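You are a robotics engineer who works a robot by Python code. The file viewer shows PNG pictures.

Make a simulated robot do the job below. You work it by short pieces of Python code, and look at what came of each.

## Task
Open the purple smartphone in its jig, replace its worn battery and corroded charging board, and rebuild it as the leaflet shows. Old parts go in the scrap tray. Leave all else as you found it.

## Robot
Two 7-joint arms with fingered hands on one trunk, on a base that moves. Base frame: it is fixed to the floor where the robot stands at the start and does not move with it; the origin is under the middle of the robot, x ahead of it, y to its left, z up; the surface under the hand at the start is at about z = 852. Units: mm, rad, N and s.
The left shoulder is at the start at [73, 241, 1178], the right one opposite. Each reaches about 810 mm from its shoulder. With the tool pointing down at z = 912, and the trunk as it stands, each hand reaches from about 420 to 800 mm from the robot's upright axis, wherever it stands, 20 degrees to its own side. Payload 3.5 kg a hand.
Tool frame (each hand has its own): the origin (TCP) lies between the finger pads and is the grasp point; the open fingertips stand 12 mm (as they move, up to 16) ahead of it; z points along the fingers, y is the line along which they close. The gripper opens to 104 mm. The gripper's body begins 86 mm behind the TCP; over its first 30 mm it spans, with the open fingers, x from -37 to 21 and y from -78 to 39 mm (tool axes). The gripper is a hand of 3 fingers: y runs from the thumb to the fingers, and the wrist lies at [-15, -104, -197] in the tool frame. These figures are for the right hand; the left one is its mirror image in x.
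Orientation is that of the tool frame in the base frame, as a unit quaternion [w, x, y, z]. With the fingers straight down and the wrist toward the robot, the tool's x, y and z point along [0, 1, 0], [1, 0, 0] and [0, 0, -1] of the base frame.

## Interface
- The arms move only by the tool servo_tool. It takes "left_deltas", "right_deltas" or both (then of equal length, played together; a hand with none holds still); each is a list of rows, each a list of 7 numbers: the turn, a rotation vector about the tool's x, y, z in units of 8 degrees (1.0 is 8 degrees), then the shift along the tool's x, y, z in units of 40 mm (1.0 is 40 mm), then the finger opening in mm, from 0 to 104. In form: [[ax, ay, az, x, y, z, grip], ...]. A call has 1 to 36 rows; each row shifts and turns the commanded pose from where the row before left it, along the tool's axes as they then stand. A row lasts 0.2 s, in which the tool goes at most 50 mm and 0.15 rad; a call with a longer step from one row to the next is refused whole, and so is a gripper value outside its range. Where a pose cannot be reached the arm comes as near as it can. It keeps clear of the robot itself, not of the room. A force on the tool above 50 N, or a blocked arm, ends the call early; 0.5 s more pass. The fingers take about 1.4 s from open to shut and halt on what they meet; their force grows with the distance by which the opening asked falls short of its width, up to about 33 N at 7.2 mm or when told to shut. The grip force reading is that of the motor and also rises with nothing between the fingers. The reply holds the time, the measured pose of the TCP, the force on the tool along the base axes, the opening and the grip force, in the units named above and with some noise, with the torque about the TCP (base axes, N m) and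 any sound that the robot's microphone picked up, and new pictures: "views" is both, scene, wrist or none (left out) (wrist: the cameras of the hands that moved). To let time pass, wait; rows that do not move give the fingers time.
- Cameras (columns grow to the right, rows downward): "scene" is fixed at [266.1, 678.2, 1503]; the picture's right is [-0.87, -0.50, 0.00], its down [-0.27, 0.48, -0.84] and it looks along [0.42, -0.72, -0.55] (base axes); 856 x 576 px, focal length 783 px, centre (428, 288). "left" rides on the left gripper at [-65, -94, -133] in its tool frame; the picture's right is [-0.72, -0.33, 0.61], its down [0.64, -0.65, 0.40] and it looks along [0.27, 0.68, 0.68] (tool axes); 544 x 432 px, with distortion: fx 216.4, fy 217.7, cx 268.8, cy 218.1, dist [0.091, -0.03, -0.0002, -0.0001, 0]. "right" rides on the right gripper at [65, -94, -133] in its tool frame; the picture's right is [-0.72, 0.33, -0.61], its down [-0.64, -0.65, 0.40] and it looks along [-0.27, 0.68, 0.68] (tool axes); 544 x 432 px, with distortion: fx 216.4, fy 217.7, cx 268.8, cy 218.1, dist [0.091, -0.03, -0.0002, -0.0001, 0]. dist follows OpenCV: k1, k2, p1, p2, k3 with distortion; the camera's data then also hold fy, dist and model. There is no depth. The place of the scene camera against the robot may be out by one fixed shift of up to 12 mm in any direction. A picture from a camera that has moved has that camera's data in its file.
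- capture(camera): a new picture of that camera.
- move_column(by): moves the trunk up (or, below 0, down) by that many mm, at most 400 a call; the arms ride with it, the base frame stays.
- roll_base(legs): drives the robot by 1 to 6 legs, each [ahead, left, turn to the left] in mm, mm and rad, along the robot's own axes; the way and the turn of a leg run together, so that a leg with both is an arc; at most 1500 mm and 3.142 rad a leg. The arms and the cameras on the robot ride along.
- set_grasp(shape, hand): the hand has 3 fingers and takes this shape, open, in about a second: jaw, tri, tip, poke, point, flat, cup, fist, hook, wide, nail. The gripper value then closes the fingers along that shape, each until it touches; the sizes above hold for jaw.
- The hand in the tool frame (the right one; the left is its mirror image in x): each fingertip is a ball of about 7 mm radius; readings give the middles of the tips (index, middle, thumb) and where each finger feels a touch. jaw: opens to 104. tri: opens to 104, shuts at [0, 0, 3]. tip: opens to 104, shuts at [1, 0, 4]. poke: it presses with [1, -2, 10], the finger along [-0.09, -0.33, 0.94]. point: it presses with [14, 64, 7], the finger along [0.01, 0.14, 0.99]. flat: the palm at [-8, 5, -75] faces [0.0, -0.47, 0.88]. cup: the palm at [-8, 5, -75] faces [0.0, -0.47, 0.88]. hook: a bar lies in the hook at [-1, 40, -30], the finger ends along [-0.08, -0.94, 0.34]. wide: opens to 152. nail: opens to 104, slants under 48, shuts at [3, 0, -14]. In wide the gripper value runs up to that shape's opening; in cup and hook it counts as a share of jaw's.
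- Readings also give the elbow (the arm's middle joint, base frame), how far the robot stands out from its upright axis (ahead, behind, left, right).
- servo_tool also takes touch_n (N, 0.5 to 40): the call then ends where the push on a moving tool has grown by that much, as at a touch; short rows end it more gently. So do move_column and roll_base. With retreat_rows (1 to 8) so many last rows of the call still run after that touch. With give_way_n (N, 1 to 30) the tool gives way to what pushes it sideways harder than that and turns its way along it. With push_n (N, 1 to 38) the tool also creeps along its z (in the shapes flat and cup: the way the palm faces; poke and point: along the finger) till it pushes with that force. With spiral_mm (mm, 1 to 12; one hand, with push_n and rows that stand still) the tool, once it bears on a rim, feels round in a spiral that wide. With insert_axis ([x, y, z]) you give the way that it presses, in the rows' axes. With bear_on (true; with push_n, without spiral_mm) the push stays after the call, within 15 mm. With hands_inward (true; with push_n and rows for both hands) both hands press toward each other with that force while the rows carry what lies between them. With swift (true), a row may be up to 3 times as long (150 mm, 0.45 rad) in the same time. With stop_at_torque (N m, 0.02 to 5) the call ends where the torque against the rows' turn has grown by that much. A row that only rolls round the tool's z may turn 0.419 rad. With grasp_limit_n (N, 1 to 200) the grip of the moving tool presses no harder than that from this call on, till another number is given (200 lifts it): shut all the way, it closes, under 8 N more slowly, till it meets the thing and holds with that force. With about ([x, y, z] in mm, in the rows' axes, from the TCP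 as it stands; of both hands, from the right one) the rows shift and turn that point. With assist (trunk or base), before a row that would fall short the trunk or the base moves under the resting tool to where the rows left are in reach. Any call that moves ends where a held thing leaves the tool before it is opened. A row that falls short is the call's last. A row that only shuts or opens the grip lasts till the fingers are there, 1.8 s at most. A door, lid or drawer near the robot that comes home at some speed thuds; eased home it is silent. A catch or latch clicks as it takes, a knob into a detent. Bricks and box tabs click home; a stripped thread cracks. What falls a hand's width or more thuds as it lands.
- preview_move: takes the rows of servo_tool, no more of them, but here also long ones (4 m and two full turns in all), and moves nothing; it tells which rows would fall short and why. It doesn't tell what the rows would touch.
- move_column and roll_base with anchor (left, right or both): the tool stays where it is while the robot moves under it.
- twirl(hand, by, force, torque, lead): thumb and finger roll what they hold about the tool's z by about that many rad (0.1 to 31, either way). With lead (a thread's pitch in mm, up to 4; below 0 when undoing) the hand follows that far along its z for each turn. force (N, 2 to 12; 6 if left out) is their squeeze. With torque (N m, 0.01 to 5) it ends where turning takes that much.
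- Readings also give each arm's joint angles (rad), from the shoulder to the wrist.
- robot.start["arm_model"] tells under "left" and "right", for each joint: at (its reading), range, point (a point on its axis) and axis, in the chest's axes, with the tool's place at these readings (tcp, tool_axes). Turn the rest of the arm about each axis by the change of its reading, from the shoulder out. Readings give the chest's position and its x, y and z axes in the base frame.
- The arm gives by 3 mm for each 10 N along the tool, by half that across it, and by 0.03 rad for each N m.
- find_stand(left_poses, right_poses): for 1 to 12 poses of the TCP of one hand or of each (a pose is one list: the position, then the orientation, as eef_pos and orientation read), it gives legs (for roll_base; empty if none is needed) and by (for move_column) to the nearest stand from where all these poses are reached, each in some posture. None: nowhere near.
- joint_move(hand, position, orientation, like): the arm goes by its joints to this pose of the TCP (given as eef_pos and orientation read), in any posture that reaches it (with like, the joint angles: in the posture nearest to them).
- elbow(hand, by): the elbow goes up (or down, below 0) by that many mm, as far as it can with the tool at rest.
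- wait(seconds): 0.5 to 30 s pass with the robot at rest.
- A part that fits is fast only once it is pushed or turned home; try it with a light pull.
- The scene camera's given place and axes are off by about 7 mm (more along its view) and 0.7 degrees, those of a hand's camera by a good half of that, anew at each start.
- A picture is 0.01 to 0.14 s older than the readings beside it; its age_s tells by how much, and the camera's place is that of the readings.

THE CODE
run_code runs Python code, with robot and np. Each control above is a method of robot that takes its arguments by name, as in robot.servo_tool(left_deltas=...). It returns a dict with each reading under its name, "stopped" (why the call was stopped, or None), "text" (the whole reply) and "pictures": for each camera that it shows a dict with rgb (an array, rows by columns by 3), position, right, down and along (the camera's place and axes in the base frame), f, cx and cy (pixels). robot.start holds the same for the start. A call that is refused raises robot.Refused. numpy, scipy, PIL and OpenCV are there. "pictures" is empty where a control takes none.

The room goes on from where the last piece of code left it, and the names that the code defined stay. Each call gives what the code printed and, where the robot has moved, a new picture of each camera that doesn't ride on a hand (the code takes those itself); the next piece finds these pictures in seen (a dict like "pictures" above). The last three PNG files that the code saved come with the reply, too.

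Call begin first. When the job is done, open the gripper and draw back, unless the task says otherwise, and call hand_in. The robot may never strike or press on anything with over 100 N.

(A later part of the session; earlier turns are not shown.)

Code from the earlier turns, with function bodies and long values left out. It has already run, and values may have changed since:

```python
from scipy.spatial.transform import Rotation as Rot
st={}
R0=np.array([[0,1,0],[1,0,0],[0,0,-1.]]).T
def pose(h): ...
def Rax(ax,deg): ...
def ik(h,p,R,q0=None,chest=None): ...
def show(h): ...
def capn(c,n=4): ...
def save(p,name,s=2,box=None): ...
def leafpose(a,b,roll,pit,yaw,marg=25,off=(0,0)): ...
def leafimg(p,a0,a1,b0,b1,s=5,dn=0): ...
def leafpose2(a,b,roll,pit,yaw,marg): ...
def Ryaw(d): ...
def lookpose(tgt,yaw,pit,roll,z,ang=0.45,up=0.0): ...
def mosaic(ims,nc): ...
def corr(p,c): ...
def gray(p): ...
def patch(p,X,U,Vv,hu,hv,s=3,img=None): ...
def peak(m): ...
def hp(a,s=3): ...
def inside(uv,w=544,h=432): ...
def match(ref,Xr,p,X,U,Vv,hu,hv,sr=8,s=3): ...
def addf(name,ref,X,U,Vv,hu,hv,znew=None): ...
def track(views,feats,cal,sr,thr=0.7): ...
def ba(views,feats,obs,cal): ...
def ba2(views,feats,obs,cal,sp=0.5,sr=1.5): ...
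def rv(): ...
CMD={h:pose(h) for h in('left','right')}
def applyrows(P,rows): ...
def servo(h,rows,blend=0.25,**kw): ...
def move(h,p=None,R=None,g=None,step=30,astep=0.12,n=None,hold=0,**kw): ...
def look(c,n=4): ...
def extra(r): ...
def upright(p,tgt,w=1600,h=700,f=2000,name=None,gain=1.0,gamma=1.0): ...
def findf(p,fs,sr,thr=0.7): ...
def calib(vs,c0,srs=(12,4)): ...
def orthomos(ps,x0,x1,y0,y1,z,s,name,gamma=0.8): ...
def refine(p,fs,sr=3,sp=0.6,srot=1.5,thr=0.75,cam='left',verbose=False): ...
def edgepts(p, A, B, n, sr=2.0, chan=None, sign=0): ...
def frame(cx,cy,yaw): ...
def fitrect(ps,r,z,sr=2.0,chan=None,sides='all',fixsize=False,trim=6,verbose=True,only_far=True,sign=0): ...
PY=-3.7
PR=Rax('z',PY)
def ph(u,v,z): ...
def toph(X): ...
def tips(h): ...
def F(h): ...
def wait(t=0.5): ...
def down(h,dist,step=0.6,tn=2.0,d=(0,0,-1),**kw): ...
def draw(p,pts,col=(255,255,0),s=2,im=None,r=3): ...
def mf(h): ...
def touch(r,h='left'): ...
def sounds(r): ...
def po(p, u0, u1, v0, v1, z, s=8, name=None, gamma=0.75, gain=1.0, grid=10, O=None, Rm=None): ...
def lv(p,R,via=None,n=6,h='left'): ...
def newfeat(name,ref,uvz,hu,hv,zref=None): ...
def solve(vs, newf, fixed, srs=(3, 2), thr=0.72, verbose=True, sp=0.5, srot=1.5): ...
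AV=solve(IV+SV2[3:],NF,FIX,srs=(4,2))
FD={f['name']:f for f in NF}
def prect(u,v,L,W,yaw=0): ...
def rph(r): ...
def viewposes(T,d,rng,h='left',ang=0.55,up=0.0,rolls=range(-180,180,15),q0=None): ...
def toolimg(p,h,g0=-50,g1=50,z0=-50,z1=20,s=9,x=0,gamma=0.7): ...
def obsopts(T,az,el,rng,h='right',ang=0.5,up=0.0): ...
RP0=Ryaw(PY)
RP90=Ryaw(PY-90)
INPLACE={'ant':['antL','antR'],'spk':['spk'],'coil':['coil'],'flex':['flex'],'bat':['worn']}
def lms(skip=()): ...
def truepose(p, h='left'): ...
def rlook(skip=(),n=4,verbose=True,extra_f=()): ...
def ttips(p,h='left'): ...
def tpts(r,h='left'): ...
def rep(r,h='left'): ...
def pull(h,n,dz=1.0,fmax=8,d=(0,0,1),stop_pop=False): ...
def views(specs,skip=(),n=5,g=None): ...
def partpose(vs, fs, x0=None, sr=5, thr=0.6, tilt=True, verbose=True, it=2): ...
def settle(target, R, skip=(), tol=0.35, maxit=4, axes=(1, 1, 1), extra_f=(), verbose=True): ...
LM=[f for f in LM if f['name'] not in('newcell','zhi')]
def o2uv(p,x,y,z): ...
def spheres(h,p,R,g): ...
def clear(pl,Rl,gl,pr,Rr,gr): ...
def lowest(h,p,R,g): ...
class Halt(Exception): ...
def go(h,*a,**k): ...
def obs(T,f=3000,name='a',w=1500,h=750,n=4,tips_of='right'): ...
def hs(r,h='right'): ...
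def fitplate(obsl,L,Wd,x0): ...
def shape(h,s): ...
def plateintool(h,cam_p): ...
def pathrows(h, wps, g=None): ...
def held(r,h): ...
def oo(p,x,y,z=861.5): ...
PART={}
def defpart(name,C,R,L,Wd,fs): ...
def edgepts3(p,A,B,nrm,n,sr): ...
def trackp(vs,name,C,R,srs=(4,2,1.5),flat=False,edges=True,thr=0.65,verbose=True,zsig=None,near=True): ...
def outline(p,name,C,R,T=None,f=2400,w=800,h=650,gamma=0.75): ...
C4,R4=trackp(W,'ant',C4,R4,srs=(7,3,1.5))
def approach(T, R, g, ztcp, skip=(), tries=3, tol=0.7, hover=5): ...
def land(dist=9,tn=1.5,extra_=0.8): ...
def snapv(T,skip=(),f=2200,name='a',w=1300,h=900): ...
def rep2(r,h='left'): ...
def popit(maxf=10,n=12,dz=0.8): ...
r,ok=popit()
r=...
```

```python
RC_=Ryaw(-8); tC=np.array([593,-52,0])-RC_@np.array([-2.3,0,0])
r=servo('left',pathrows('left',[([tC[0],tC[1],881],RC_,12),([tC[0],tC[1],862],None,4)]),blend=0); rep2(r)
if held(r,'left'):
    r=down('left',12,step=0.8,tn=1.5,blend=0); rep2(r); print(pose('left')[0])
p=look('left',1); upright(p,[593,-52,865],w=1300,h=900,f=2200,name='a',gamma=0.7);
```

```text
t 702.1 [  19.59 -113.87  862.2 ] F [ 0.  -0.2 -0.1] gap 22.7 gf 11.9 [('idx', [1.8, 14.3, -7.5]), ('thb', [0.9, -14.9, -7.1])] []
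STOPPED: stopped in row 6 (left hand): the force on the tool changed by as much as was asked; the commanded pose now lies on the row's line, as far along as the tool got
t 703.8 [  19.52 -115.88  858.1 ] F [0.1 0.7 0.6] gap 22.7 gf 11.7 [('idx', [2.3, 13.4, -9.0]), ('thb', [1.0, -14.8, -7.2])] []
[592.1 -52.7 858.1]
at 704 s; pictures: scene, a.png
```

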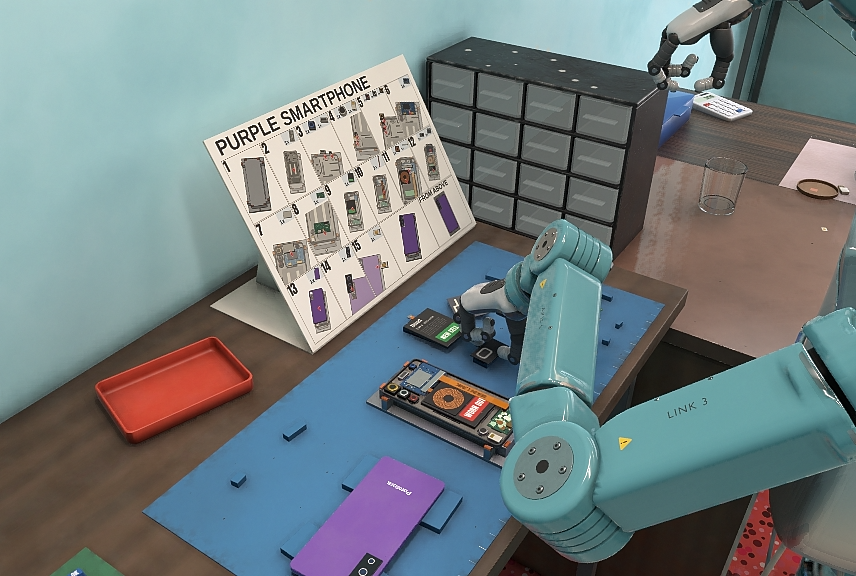

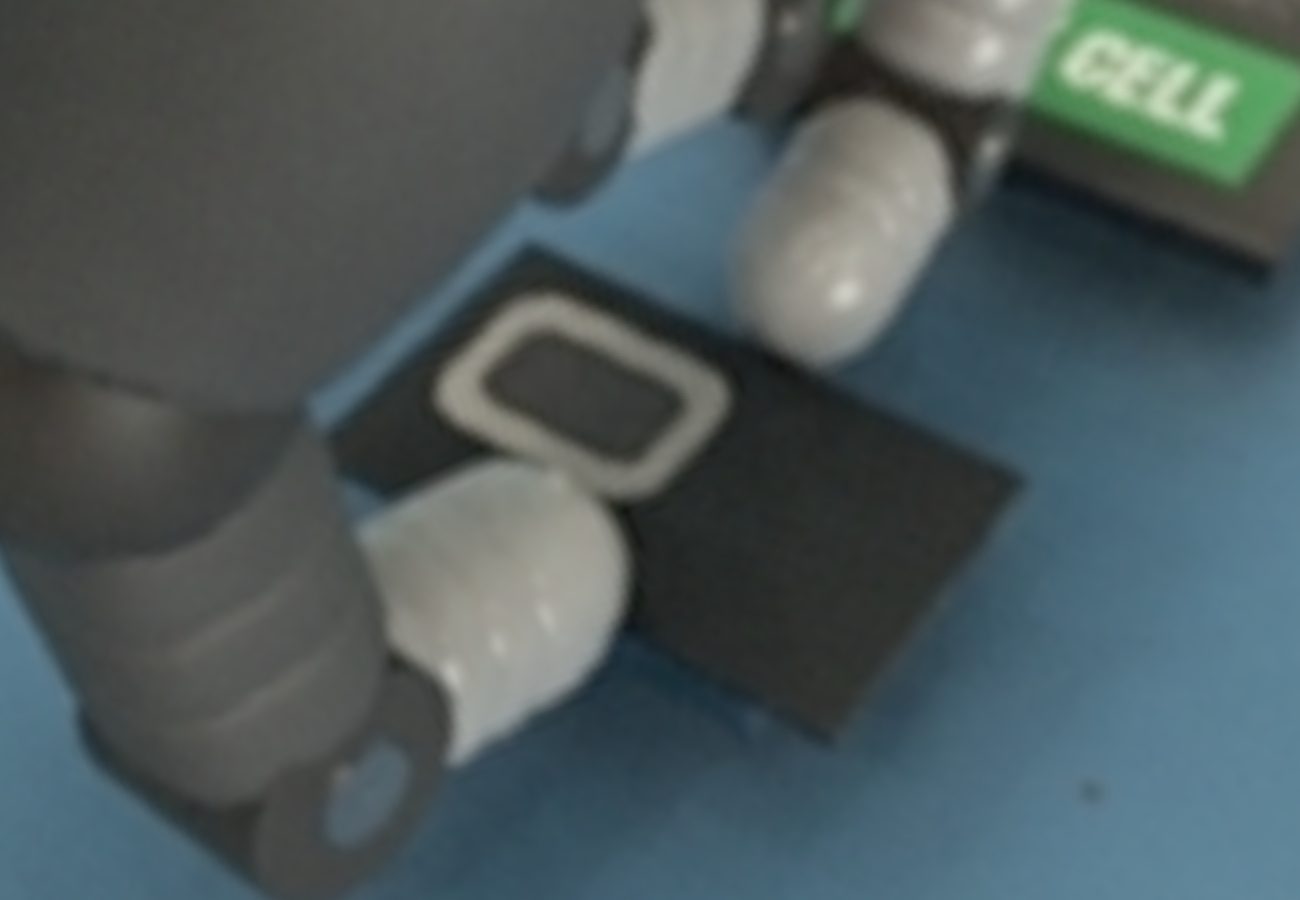

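```python
INPLACE.pop('spk')
SPKrest=pose('left')
r=move('left',g=32,hold=3,blend=0); rep2(r); go('left',CMD['left'][0]+[0,0,45],step=8)
Tp=np.array([593,-52,866.])
W=views([(Tp,-10,0,0,900,.6,-.2),(Tp,-50,35,0,900,.35,0)],g=20)
SPK=trackp(W,'spk',[593,-52,866.7],Rax('z',-8)); 
ims=[outline(w,'spk',*SPK,f=2200,h=500) for w in W]
W2=views([(C4,-10,0,0,900,.6,-.2),(C4,-30,25,0,900,.35,0)])
ims+=[outline(w,'ant',C4,R4,f=1700,h=500) for w in W2]
save(mosaic(ims,2),'b',1)
go('left',[620,0,940],Ryaw(-10))
IV2=views([(ph(50,-10,880),0,0,0,903,.68,-.3),(ph(-60,-10,878),0,0,0,903,.62,-.2),(ph(-60,-10,878),-60,0,0,903,.62,-.2),(ph(40,-10,880),-60,0,0,903,.62,-.2),(ph(0,-10,880),-20,0,0,915,.55,-.1)],n=6)
save(np.hstack([np.vstack([po(IV2[a],20,90,-42,42,880.5,9),po(IV2[b],-90,-35,-42,42,878,9)]) for a,b in((0,1),(3,2))]),'a',1)
```

```text
t 705.4 [  19.62 -115.88  858.1 ] F [0.1 0.1 0. ] gap 31.6 gf 0.0 [] []
spk C [590.81 -54.08 866.02] rel seat [  82.82 -107.49  -16.31] rot [ 1.22 -0.96 -3.52] nf 2 [0.98 0.91] ne 66 med 0.31
at 733 s; pictures: scene, b.png, a.png
```

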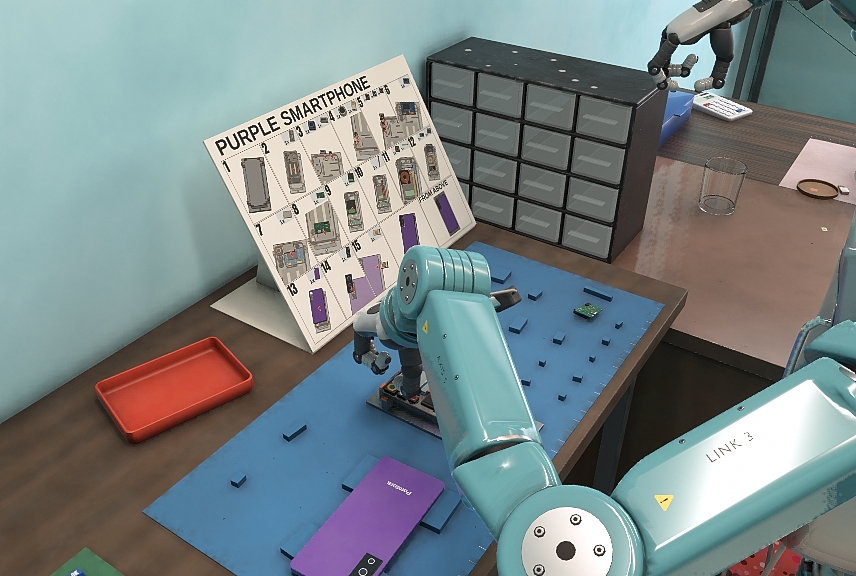

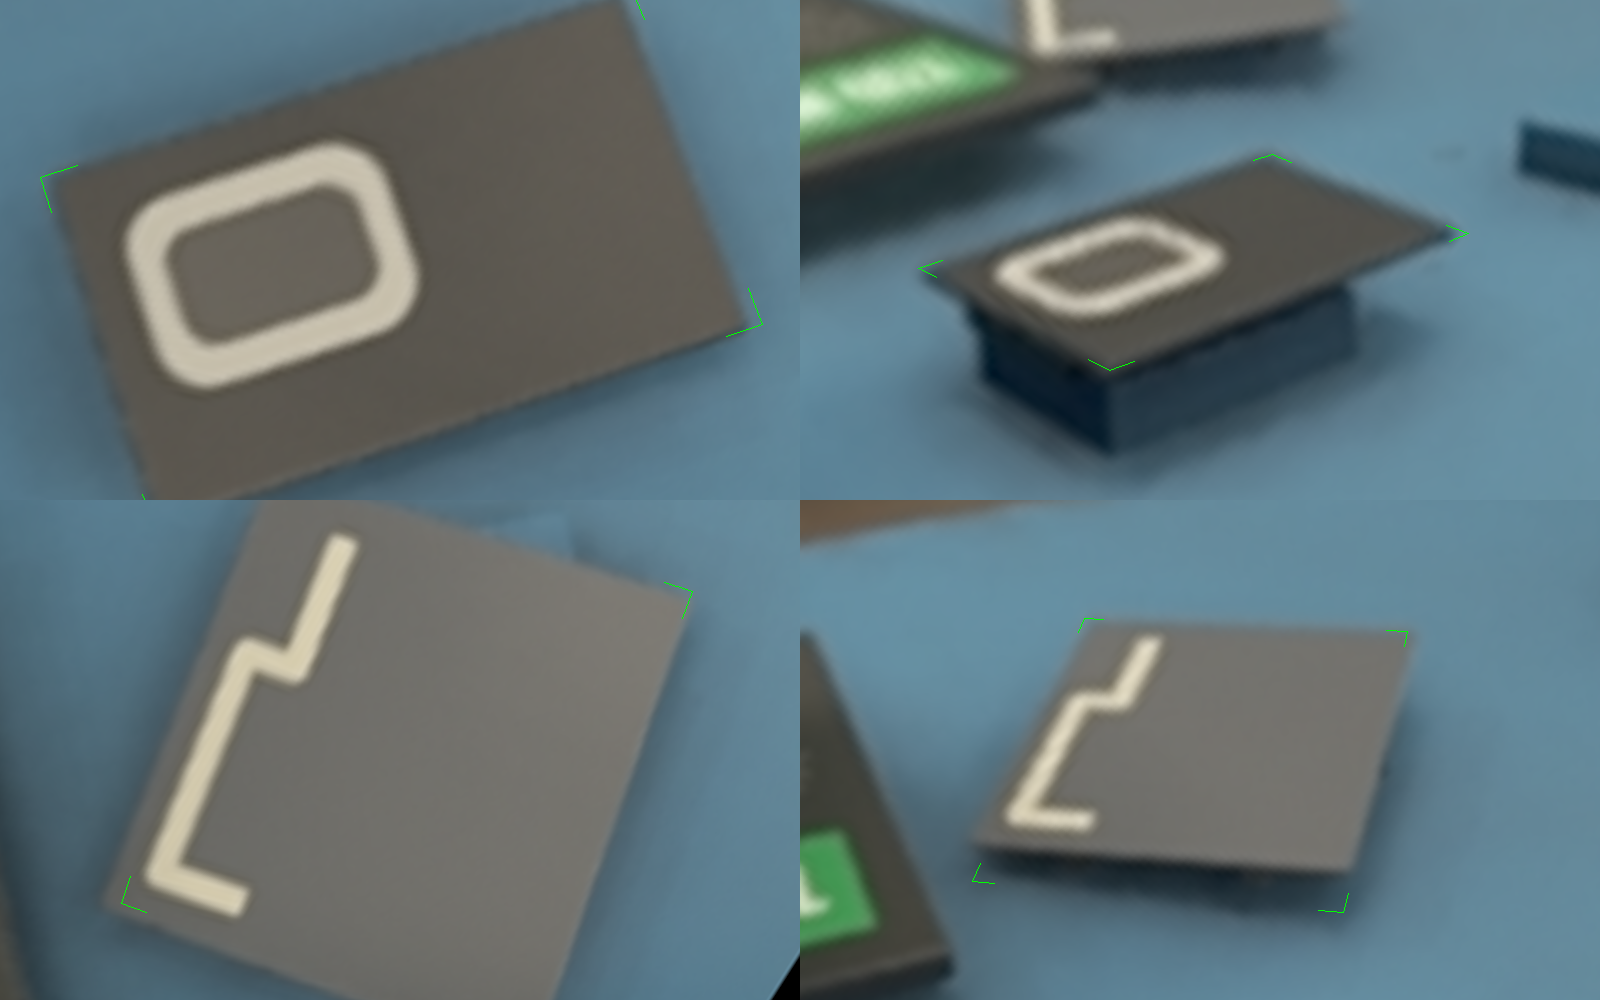

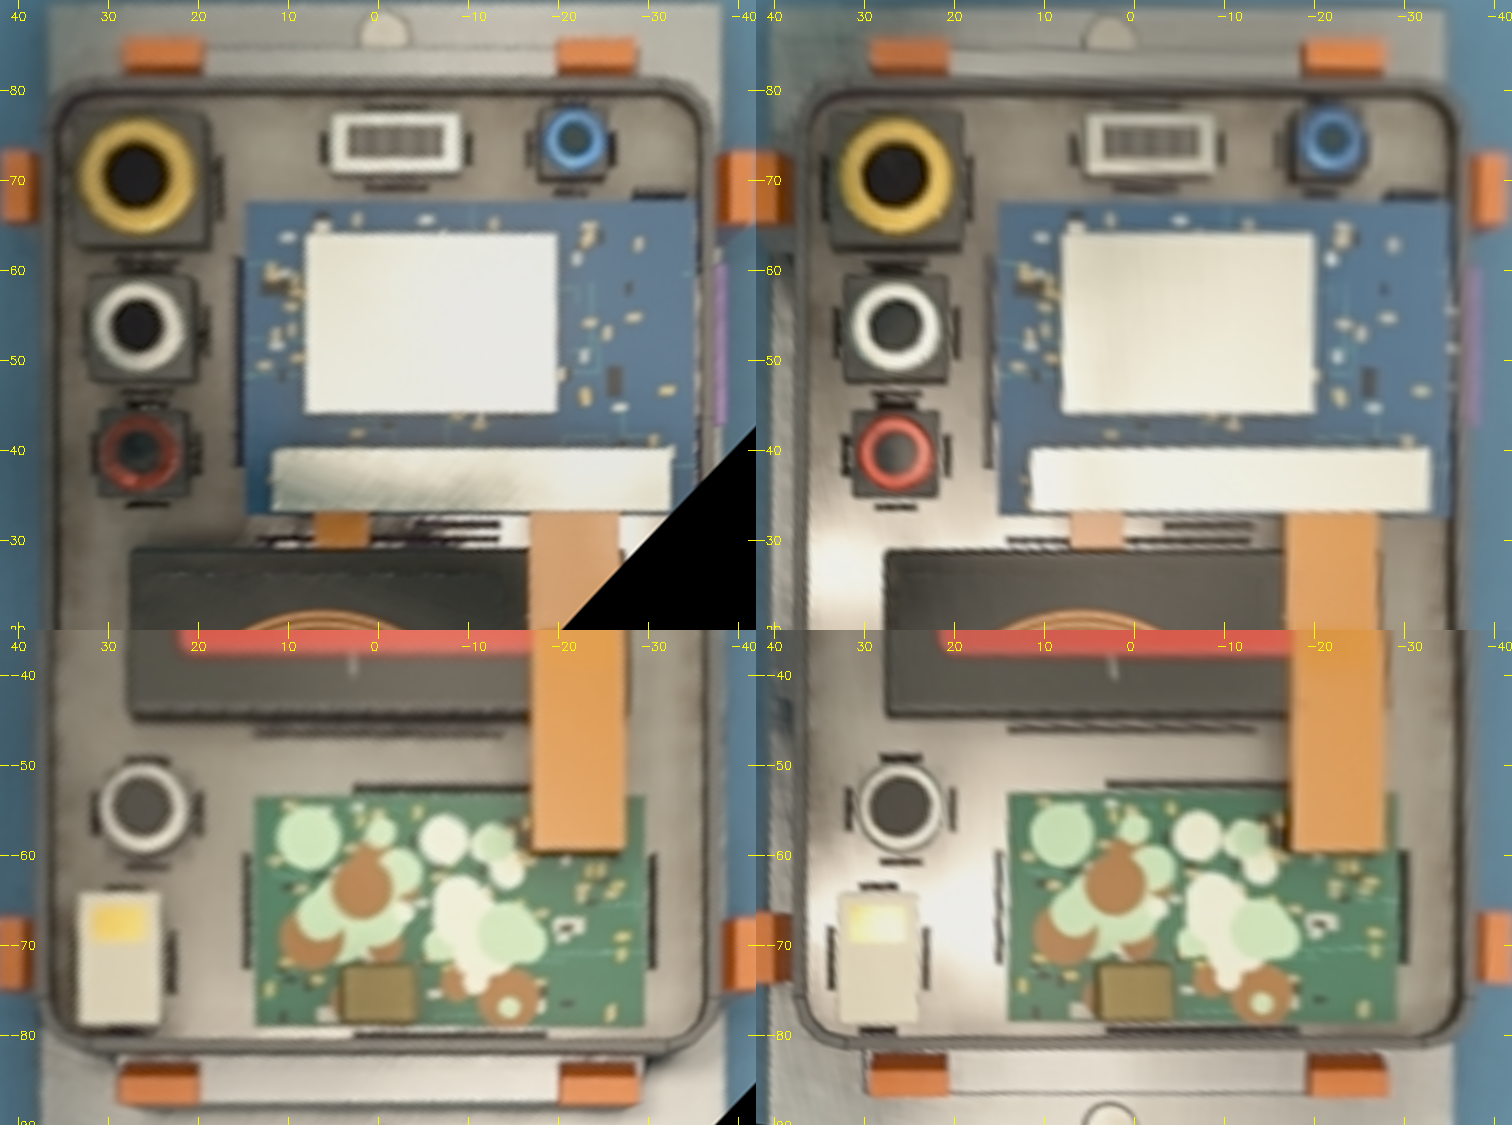

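```python
PART['spk']['W']=47.9
SV3=[]
move('left',[640,130,960],Rax('z',-60)@Rax('y',-30)@R0)
SV3.append(lv([668,100,908],Rax('z',-75)@Rax('y',-48)@R0,[0,0,30]))
SV3.append(lv([585,100,908],Rax('z',-80)@Rax('y',-48)@R0))
move('left',[620,110,950],Rax('z',-40)@Rax('y',-35)@R0)
SV3.append(lv([668,70,908],Rax('z',-10)@Rax('y',-35)@R0,[0,0,30]))
move('left',[620,110,950],Rax('z',-20)@Rax('y',-10)@R0)
NF2=[newfeat('ear',IV2[0],(74,-2,879),4.5,8,880.5),newfeat('fcam',IV2[0],(74.5,-21.7,879),4.5,4.5,880.5),newfeat('mbL',IV2[0],(56,11,877.5),8,3,880.5),newfeat('mbR',IV2[0],(54,-27,877.5),11,6,880.5),
     newfeat('shield',IV2[0],(54,-6,880),12,16,880.5),newfeat('brk',IV2[3],(36.7,-10.5,881.3),5,24,880.5),
     newfeat('oldA',IV2[1],(-62,2,877),8,10,878),newfeat('oldB',IV2[1],(-69,-15,877),8,10,878),newfeat('usb',IV2[1],(-75,0,879),4,5,878),newfeat('flexN',IV2[1],(-57,-22,880.5),4,7,878),newfeat('tab',IV2[0],(31,4,879.5),3,4,880.5)]
AV2=solve(IV2+[SV3[2]],NF2,lms(),srs=(3,2))
a=upright(refine(SV3[0],lms()),ph(40,0,879),w=1600,h=450,f=3600,gamma=0.65)['rgb'];b=upright(refine(SV3[1],lms()),ph(-60,-5,878),w=1600,h=450,f=3600,gamma=0.65)['rgb'];c=upright(AV2[-1],ph(35,-8,880),w=1600,h=600,f=3600,gamma=0.65)['rgb']
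save(np.vstack([a,b,c]),'a',1)
```

```text
ear [ 74.44  -2.04 878.76] 5 0.06
fcam [ 74.81 -21.87 879.31] 2 0.02
mbL [ 56.28  11.21 878.35] 5 0.33
mbR [ 54.21 -27.3  878.57] 4 0.09
shield [ 54.03  -6.06 880.  ] 5 0.09
brk [ 36.66 -10.09 881.16] 4 0.11
oldA [-61.44   2.01 875.62] 2 0.04
oldB [-68.52 -15.26 875.39] 2 0.02
usb [-74.67  -0.04 875.85] 2 0.05
flexN [-57.49 -21.79 879.73] 2 0.09
tab [ 31.3    3.61 879.54] 4 0.54
fixed obs 53 max d [0.58 0.41 0.56 3.84 2.2  2.3 ]
at 745 s; pictures: scene, a.png
```

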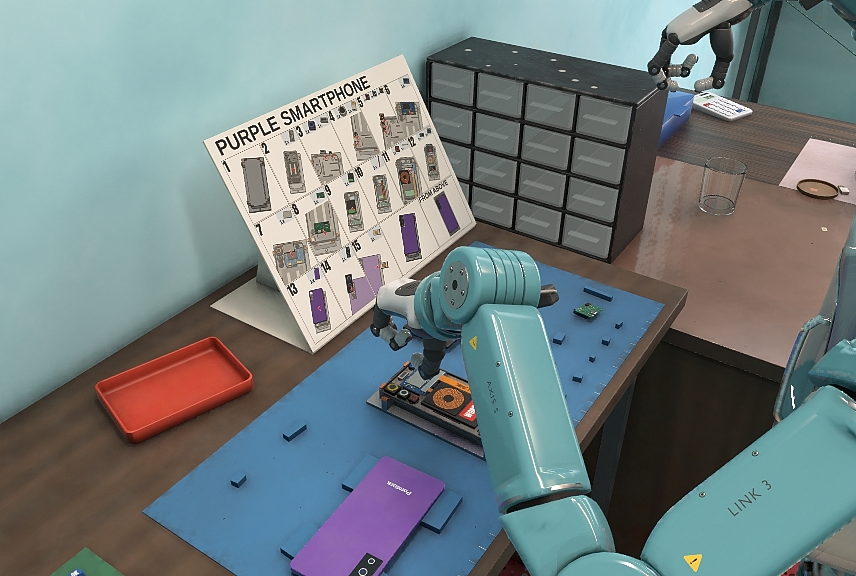

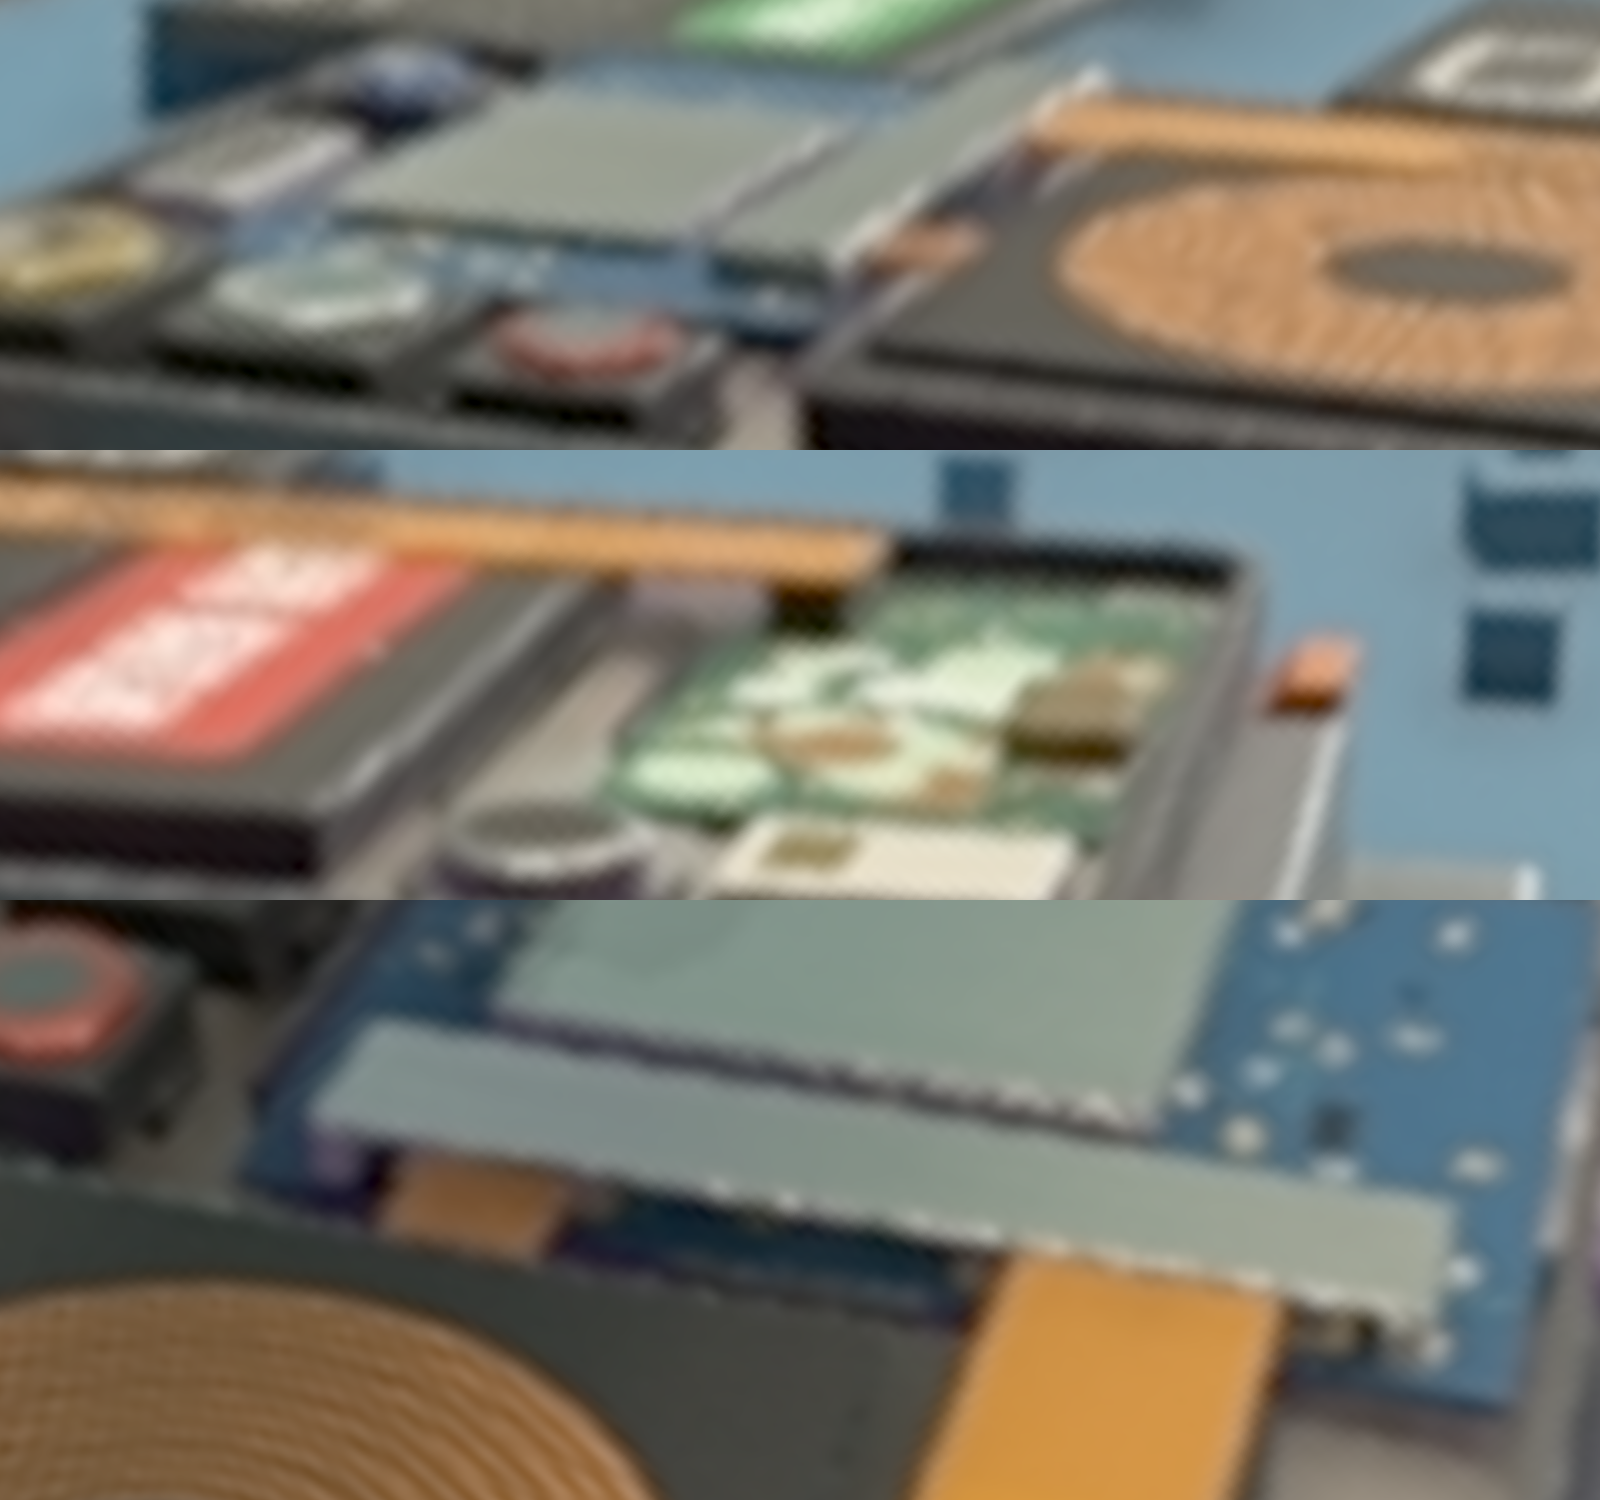

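```python
FD.update({f['name']:f for f in NF2})
LM+= [FD[n] for n in('ear','fcam','mbR','shield')]
INPLACE['brk']=['brk']; INPLACE['old']=[]
r=fitrect(AV2,prect(36.7,-10.3,7.3,44.3),881.3,1.2,only_far=False,trim=1,verbose=False); print('brk',rph(r))
r=fitrect(AV2,prect(-66,-7.7,25.5,43.5),876,1.2,only_far=False,trim=2,verbose=False); print('board',rph(r))
r=fitrect(AV2,prect(-10,-22,99,10),880.55,1.2,only_far=False,trim=1,sides=(1,2,3),verbose=False); print('flex',rph(r),rph(r)[0]-r[3]/2)
def enh(a,lo=45,hi=125): return np.clip((a.astype(float)-lo)*255/(hi-lo),0,255).astype(np.uint8)
save(np.hstack([enh(po(v,-28,36,-20,36,881.2,10,gamma=1),35,110) for v in(AV[1],AV[4],AV2[4])]),'a',1)
```

```text
brk [ 36.49 -10.49  -0.04   7.26  44.05]
board [-65.97  -8.09  -0.    26.33  43.85]
flex [-10.27 -21.94   0.09  99.13  10.03] -59.83707516420839
at 745 s; pictures: a.png
```

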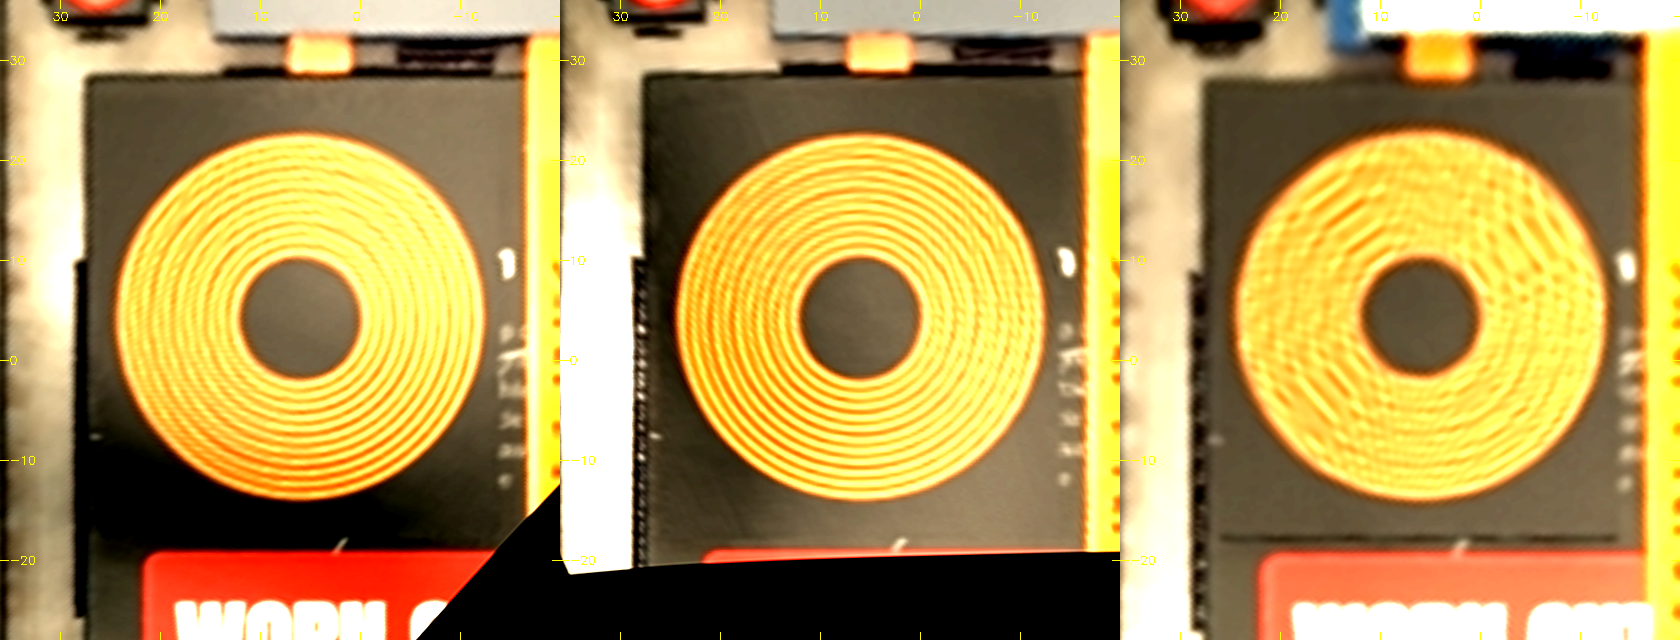

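```python
def fine(T,R,tol=(0.8,0.8,0.35),skip=(),maxit=10,gain=0.6,extra_f=(),est=None,verbose=True):
    T=np.array(T,float)
    for k in range(maxit+1):
        p=rlook(skip,n=2,verbose=False,extra_f=extra_f); pt,Rt=truepose(p)
        e=T-pt if est is None else est(p)
        el=R.T@e
        if verbose: print('  e(tool)',el,'lm' if 'd' in p else '--')
        if np.all(np.abs(el)<tol) or k==maxit: return p
        r=move('left',CMD['left'][0]+e*gain,hold=2,blend=0)
        if r['stopped']: return p
defpart('brk',ph(36.5,-10.5,881.3),PR,7.3,44.1,[FD['brk']])
defpart('coil',ph(4.2,6.15,881.2),PR,43.4,39.7,[FD['coil']])
T=ph(35.5,-10.3,872.7)
approach(T,RP90,45,872.7,tries=2)
r=move('left',CMD['left'][0]-[0,0,4.5],step=0.8,touch_n=2,blend=0); r=move('left',hold=2,blend=0)
p=fine(T,RP90); r=move('left',hold=2,blend=0); rep2(r); print(st['left_fingertips'])
upright(p,ph(36,-10,881),w=1300,h=900,f=2200,name='a',gamma=0.7);
```

```text
hover err [ 0.85 -1.37  1.24] [-0.06 -0.27 -0.07] True
  hover err [ 2.88 -0.41 -0.2 ] [-0.2  -0.28 -0.14] True
  e(tool) [-4.3  -2.28  2.13] lm
  e(tool) [ 1.   -0.52  0.02] lm
  e(tool) [ 0.82 -0.33  0.19] lm
  e(tool) [-0.62 -0.22 -0.02] lm
t 755.2 [ 35.95 -10.4  872.6 ] F [-0.2 -0.3 -0.1] gap 44.3 gf 0.1 [] []
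[[-0.6, 29.2, -13.6], [9.3, -4.8, -46.9], [-0.9, -30.1, -15.4]]
at 755 s; pictures: scene, a.png
```

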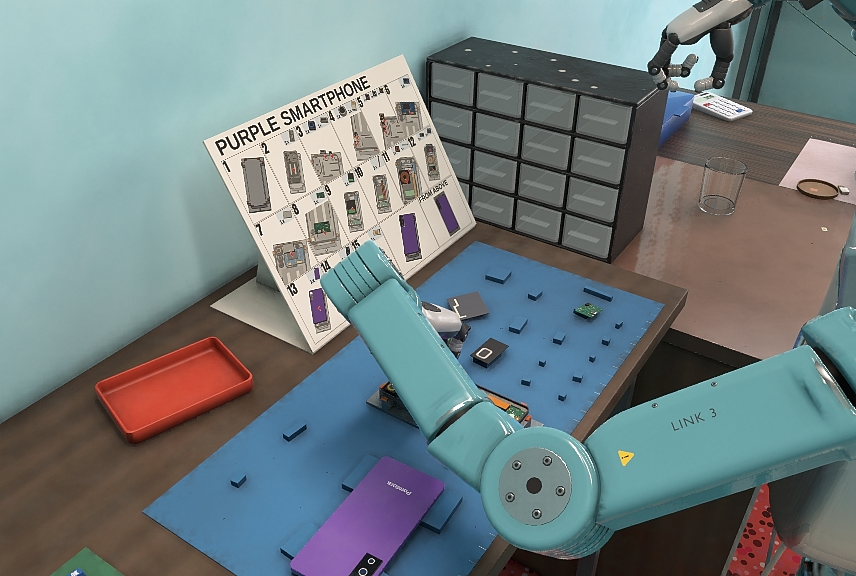

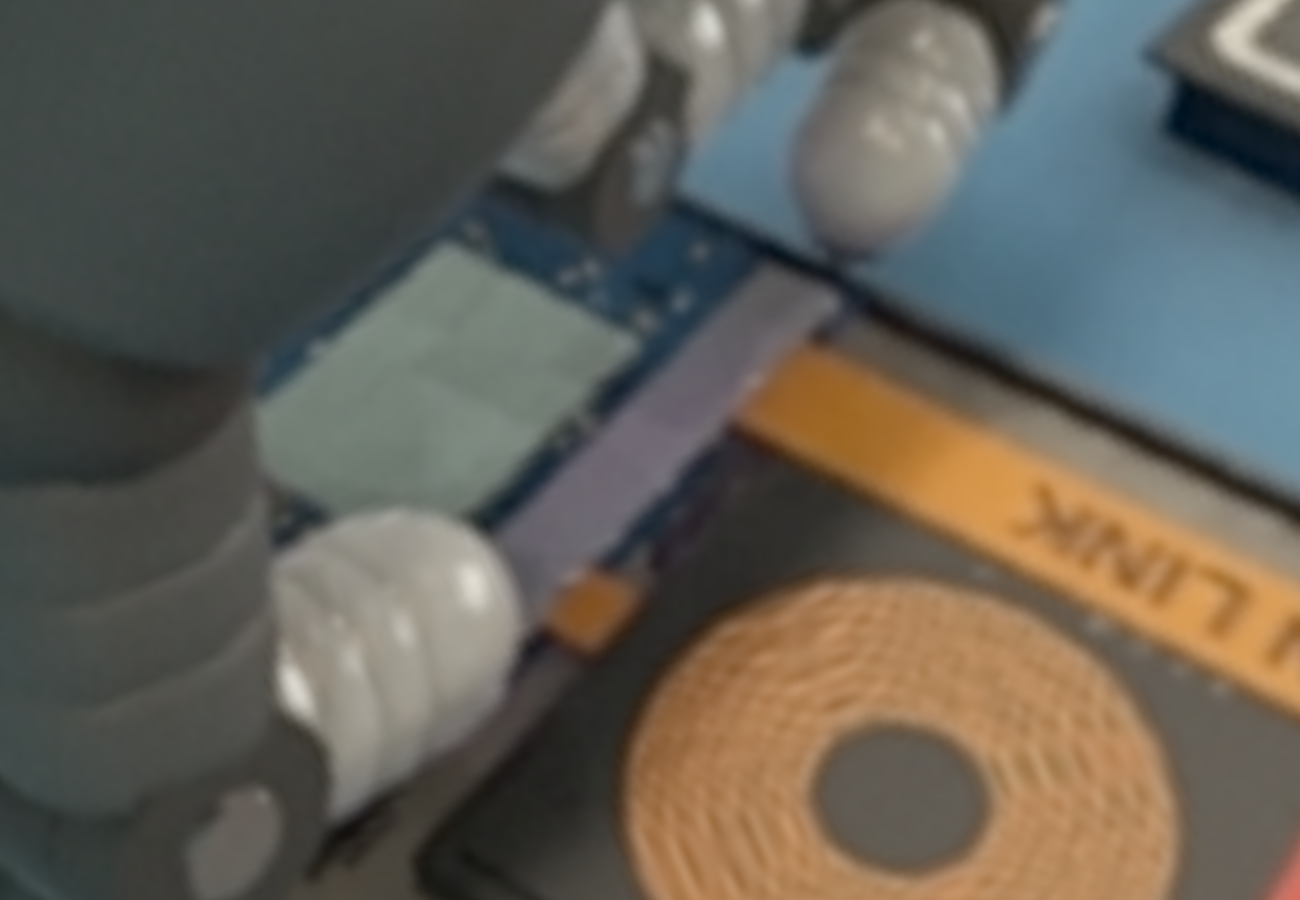

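```python
print(p.get('d'))
r=move('left',g=20,hold=3,grasp_limit_n=12,blend=0); rep2(r); print(st['left_fingertips'])
if held(r,'left') and r['left_finger_force']>9:
    r,ok=popit()
    if ok and held(r,'left'):
        b=CMD['left'][0].copy(); b[2]=max(b[2]+2,880)
        r=servo('left',pathrows('left',[(b,None,3)]),blend=0); rep2(r)
p=look('left',1); upright(p,ph(36,-10,885),w=1300,h=900,f=2200,name='a',gamma=0.7);
```

```text
[-0.11 -0.01  0.14  0.28  0.3   0.21]
STOPPED: stopped in row 3 (left hand): the held thing left the tool; the commanded pose is now the measured one
t 756.7 [ 35.96 -10.6  872.6 ] F [0.1 1.3 0.2] gap 17.8 gf 11.9 [] ['heard: pop']
[[-4.2, 12.3, -16.9], [8.5, -4.4, -56.1], [-2.8, -12.0, -17.8]]
at 757 s; pictures: scene, a.png
```

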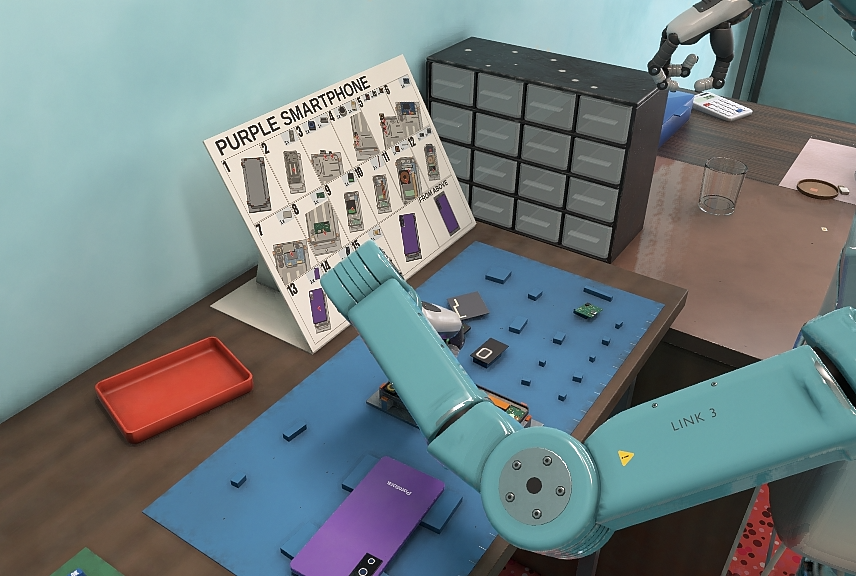

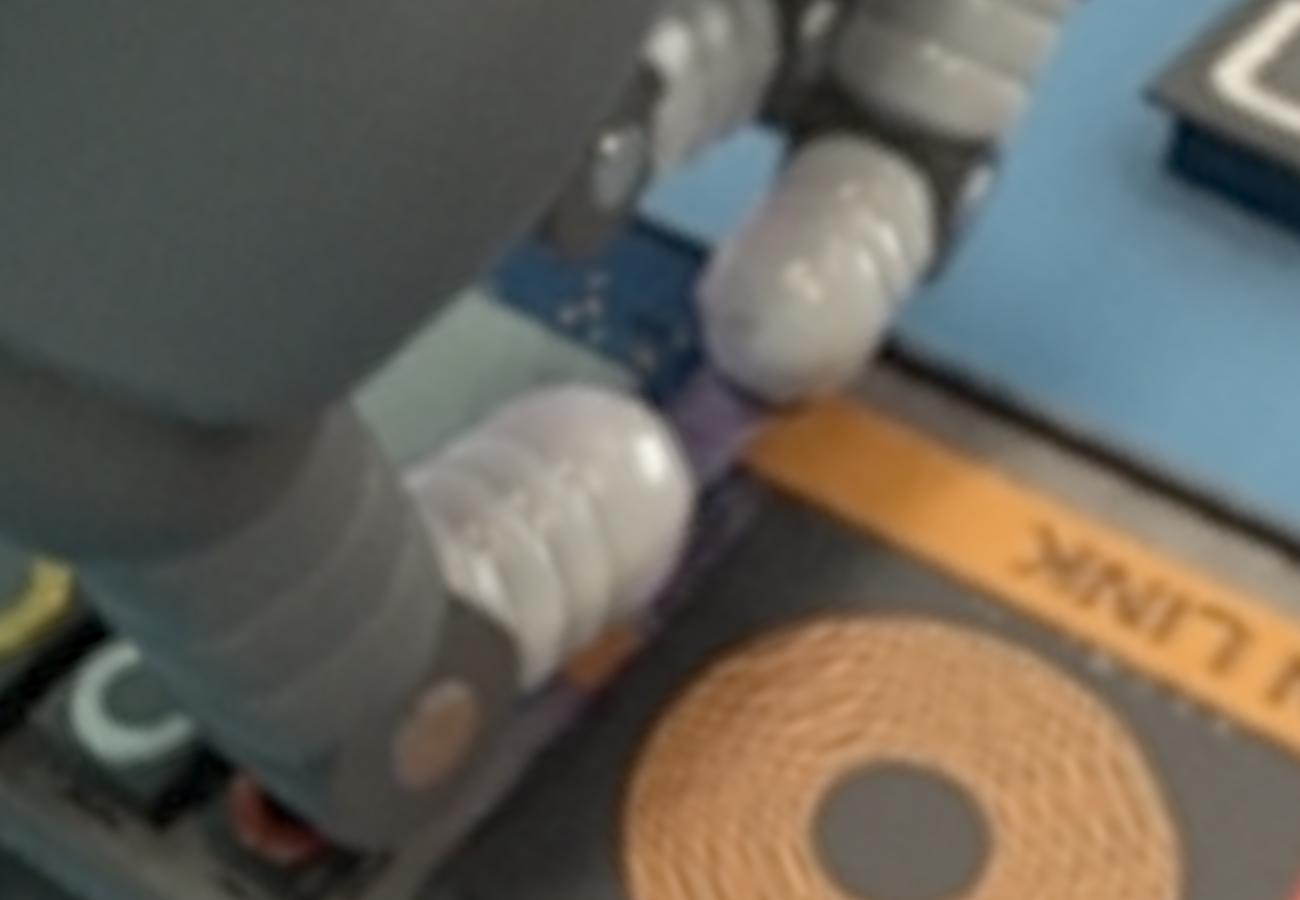

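```python
r=move('left',hold=2,blend=0); rep2(r); print(st['left_fingertips'])
r=move('left',CMD['left'][0]+[0,0,6],step=1.5,hold=1,blend=0); rep2(r)
go('left',CMD['left'][0]+[0,0,25],step=8)
INPLACE.pop('brk')
W=views([(ph(36,-10,880),0,0,0,903,.62,-.2),(ph(36,-10,880),-70,0,0,903,.55,-.2),(ph(36,-10,880),-10,30,0,903,.35,0)],g=20)
B1=trackp(W,'brk',PART['brk']['C'],PR,srs=(3,1.5))
save(np.vstack([np.hstack([po(w,15,60,-42,30,881,11) for w in W[:2]]),upright(W[2],ph(36,-10,880),w=1584,h=600,f=3500,gamma=0.7)['rgb']]),'a',1)
```

```text
t 757.4 [ 35.95 -10.4  873.  ] F [ 0.2 -0.1  0.6] gap 19.0 gf 0.1 [('idx', [-3.2, 16.7, -7.1])] []
[[-3.2, 16.9, -15.3], [8.0, -4.2, -47.8], [-2.6, -16.7, -15.3]]
t 758.5 [ 37.08 -10.93 879.5 ] F [-0.3 -0.3  0.9] gap 20.2 gf 0.1 [] []
brk C [615.65  49.53 881.16] rel seat [-0.07 -1.85 -0.14] rot [ 0.33 -4.84 -1.51] nf 2 [0.91 0.93] ne 77 med 0.39
at 771 s; pictures: scene, a.png
```

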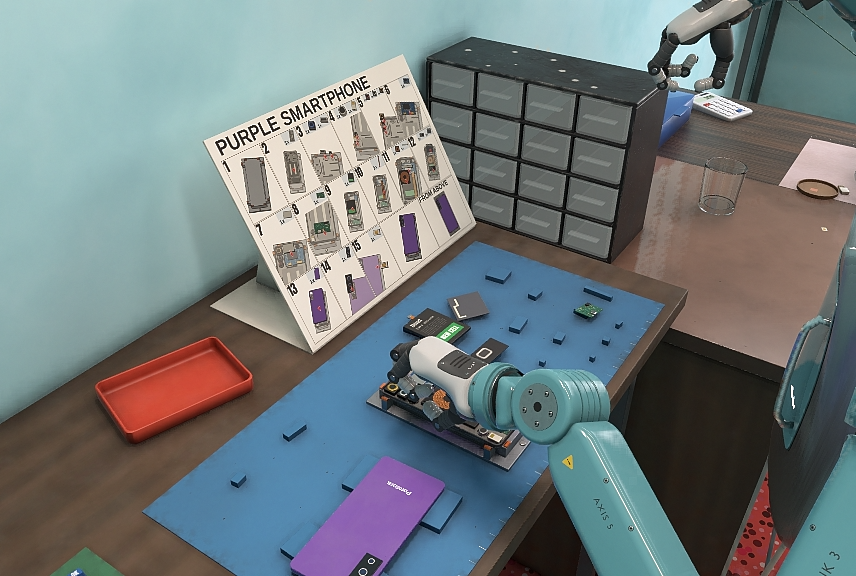

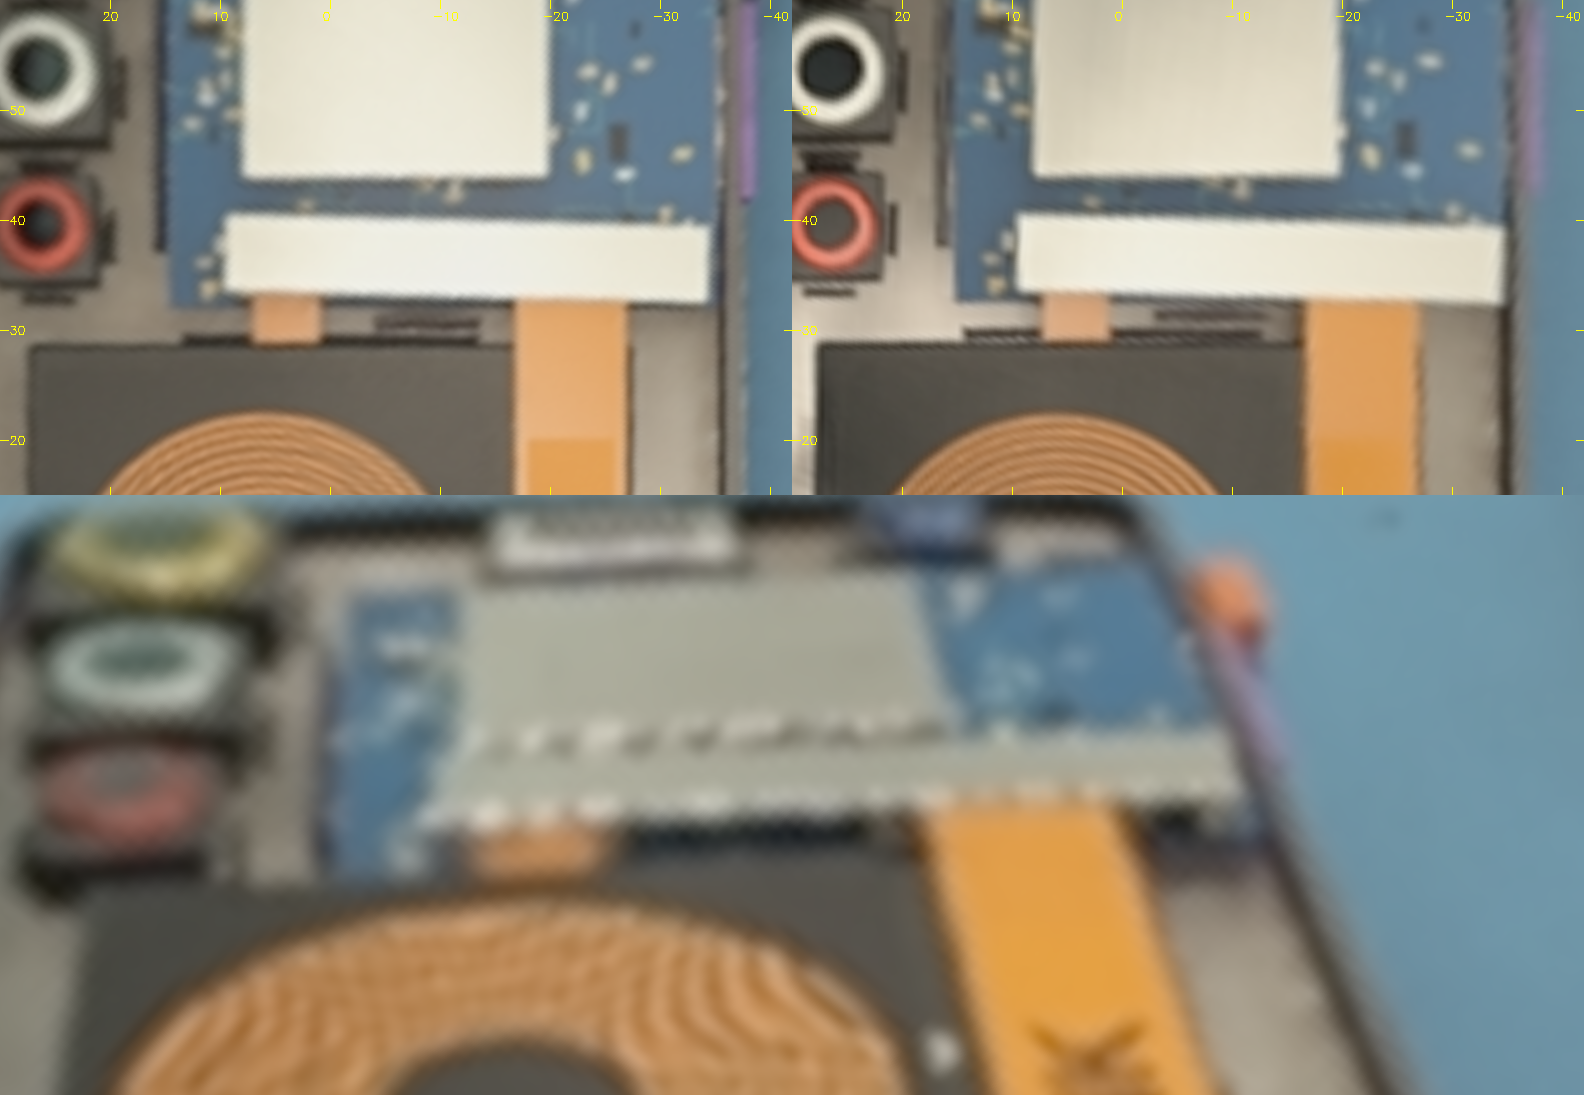

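```python
go('left',CMD['left'][0]+[0,0,25],Ryaw(-10),step=15)
Rb=Ryaw(PY-1.5); T=ph(36.4,-16,873.4)
approach(T,Rb,9,873.4,tries=3,hover=4)
r=land(extra_=1.2); p=snapv(ph(36,-12,881)); print(p.get('d'),st['left_fingertips'])
```

```text
hover err [ 0.1   0.72 -0.64] [ 0.07  0.12 -0.07] True
  hover err [ 0.64 -0.63 -0.09] [ 0.07  0.09 -0.15] True
STOPPED: stopped in row 11 (left hand): the force on the tool changed by as much as was asked; the commanded pose now lies on the row's line, as far along as the tool got
[ 35.71 -17.53 873.  ] F [-0.5 -1.7  1.5] gap 9.4 gf 0.1 [('idx', [48.0, -21.5, 879.7]), ('thb', [22.4, -16.2, 880.9])] []
true [ 35.46 -18.7  873.78]
[ 0.49 -0.68 -1.04 -1.41  0.32  0.05] [[-2.7, 12.0, -14.0], [7.7, -4.6, -47.0], [-2.2, -11.4, -14.9]]
at 780 s; pictures: scene, a.png
```

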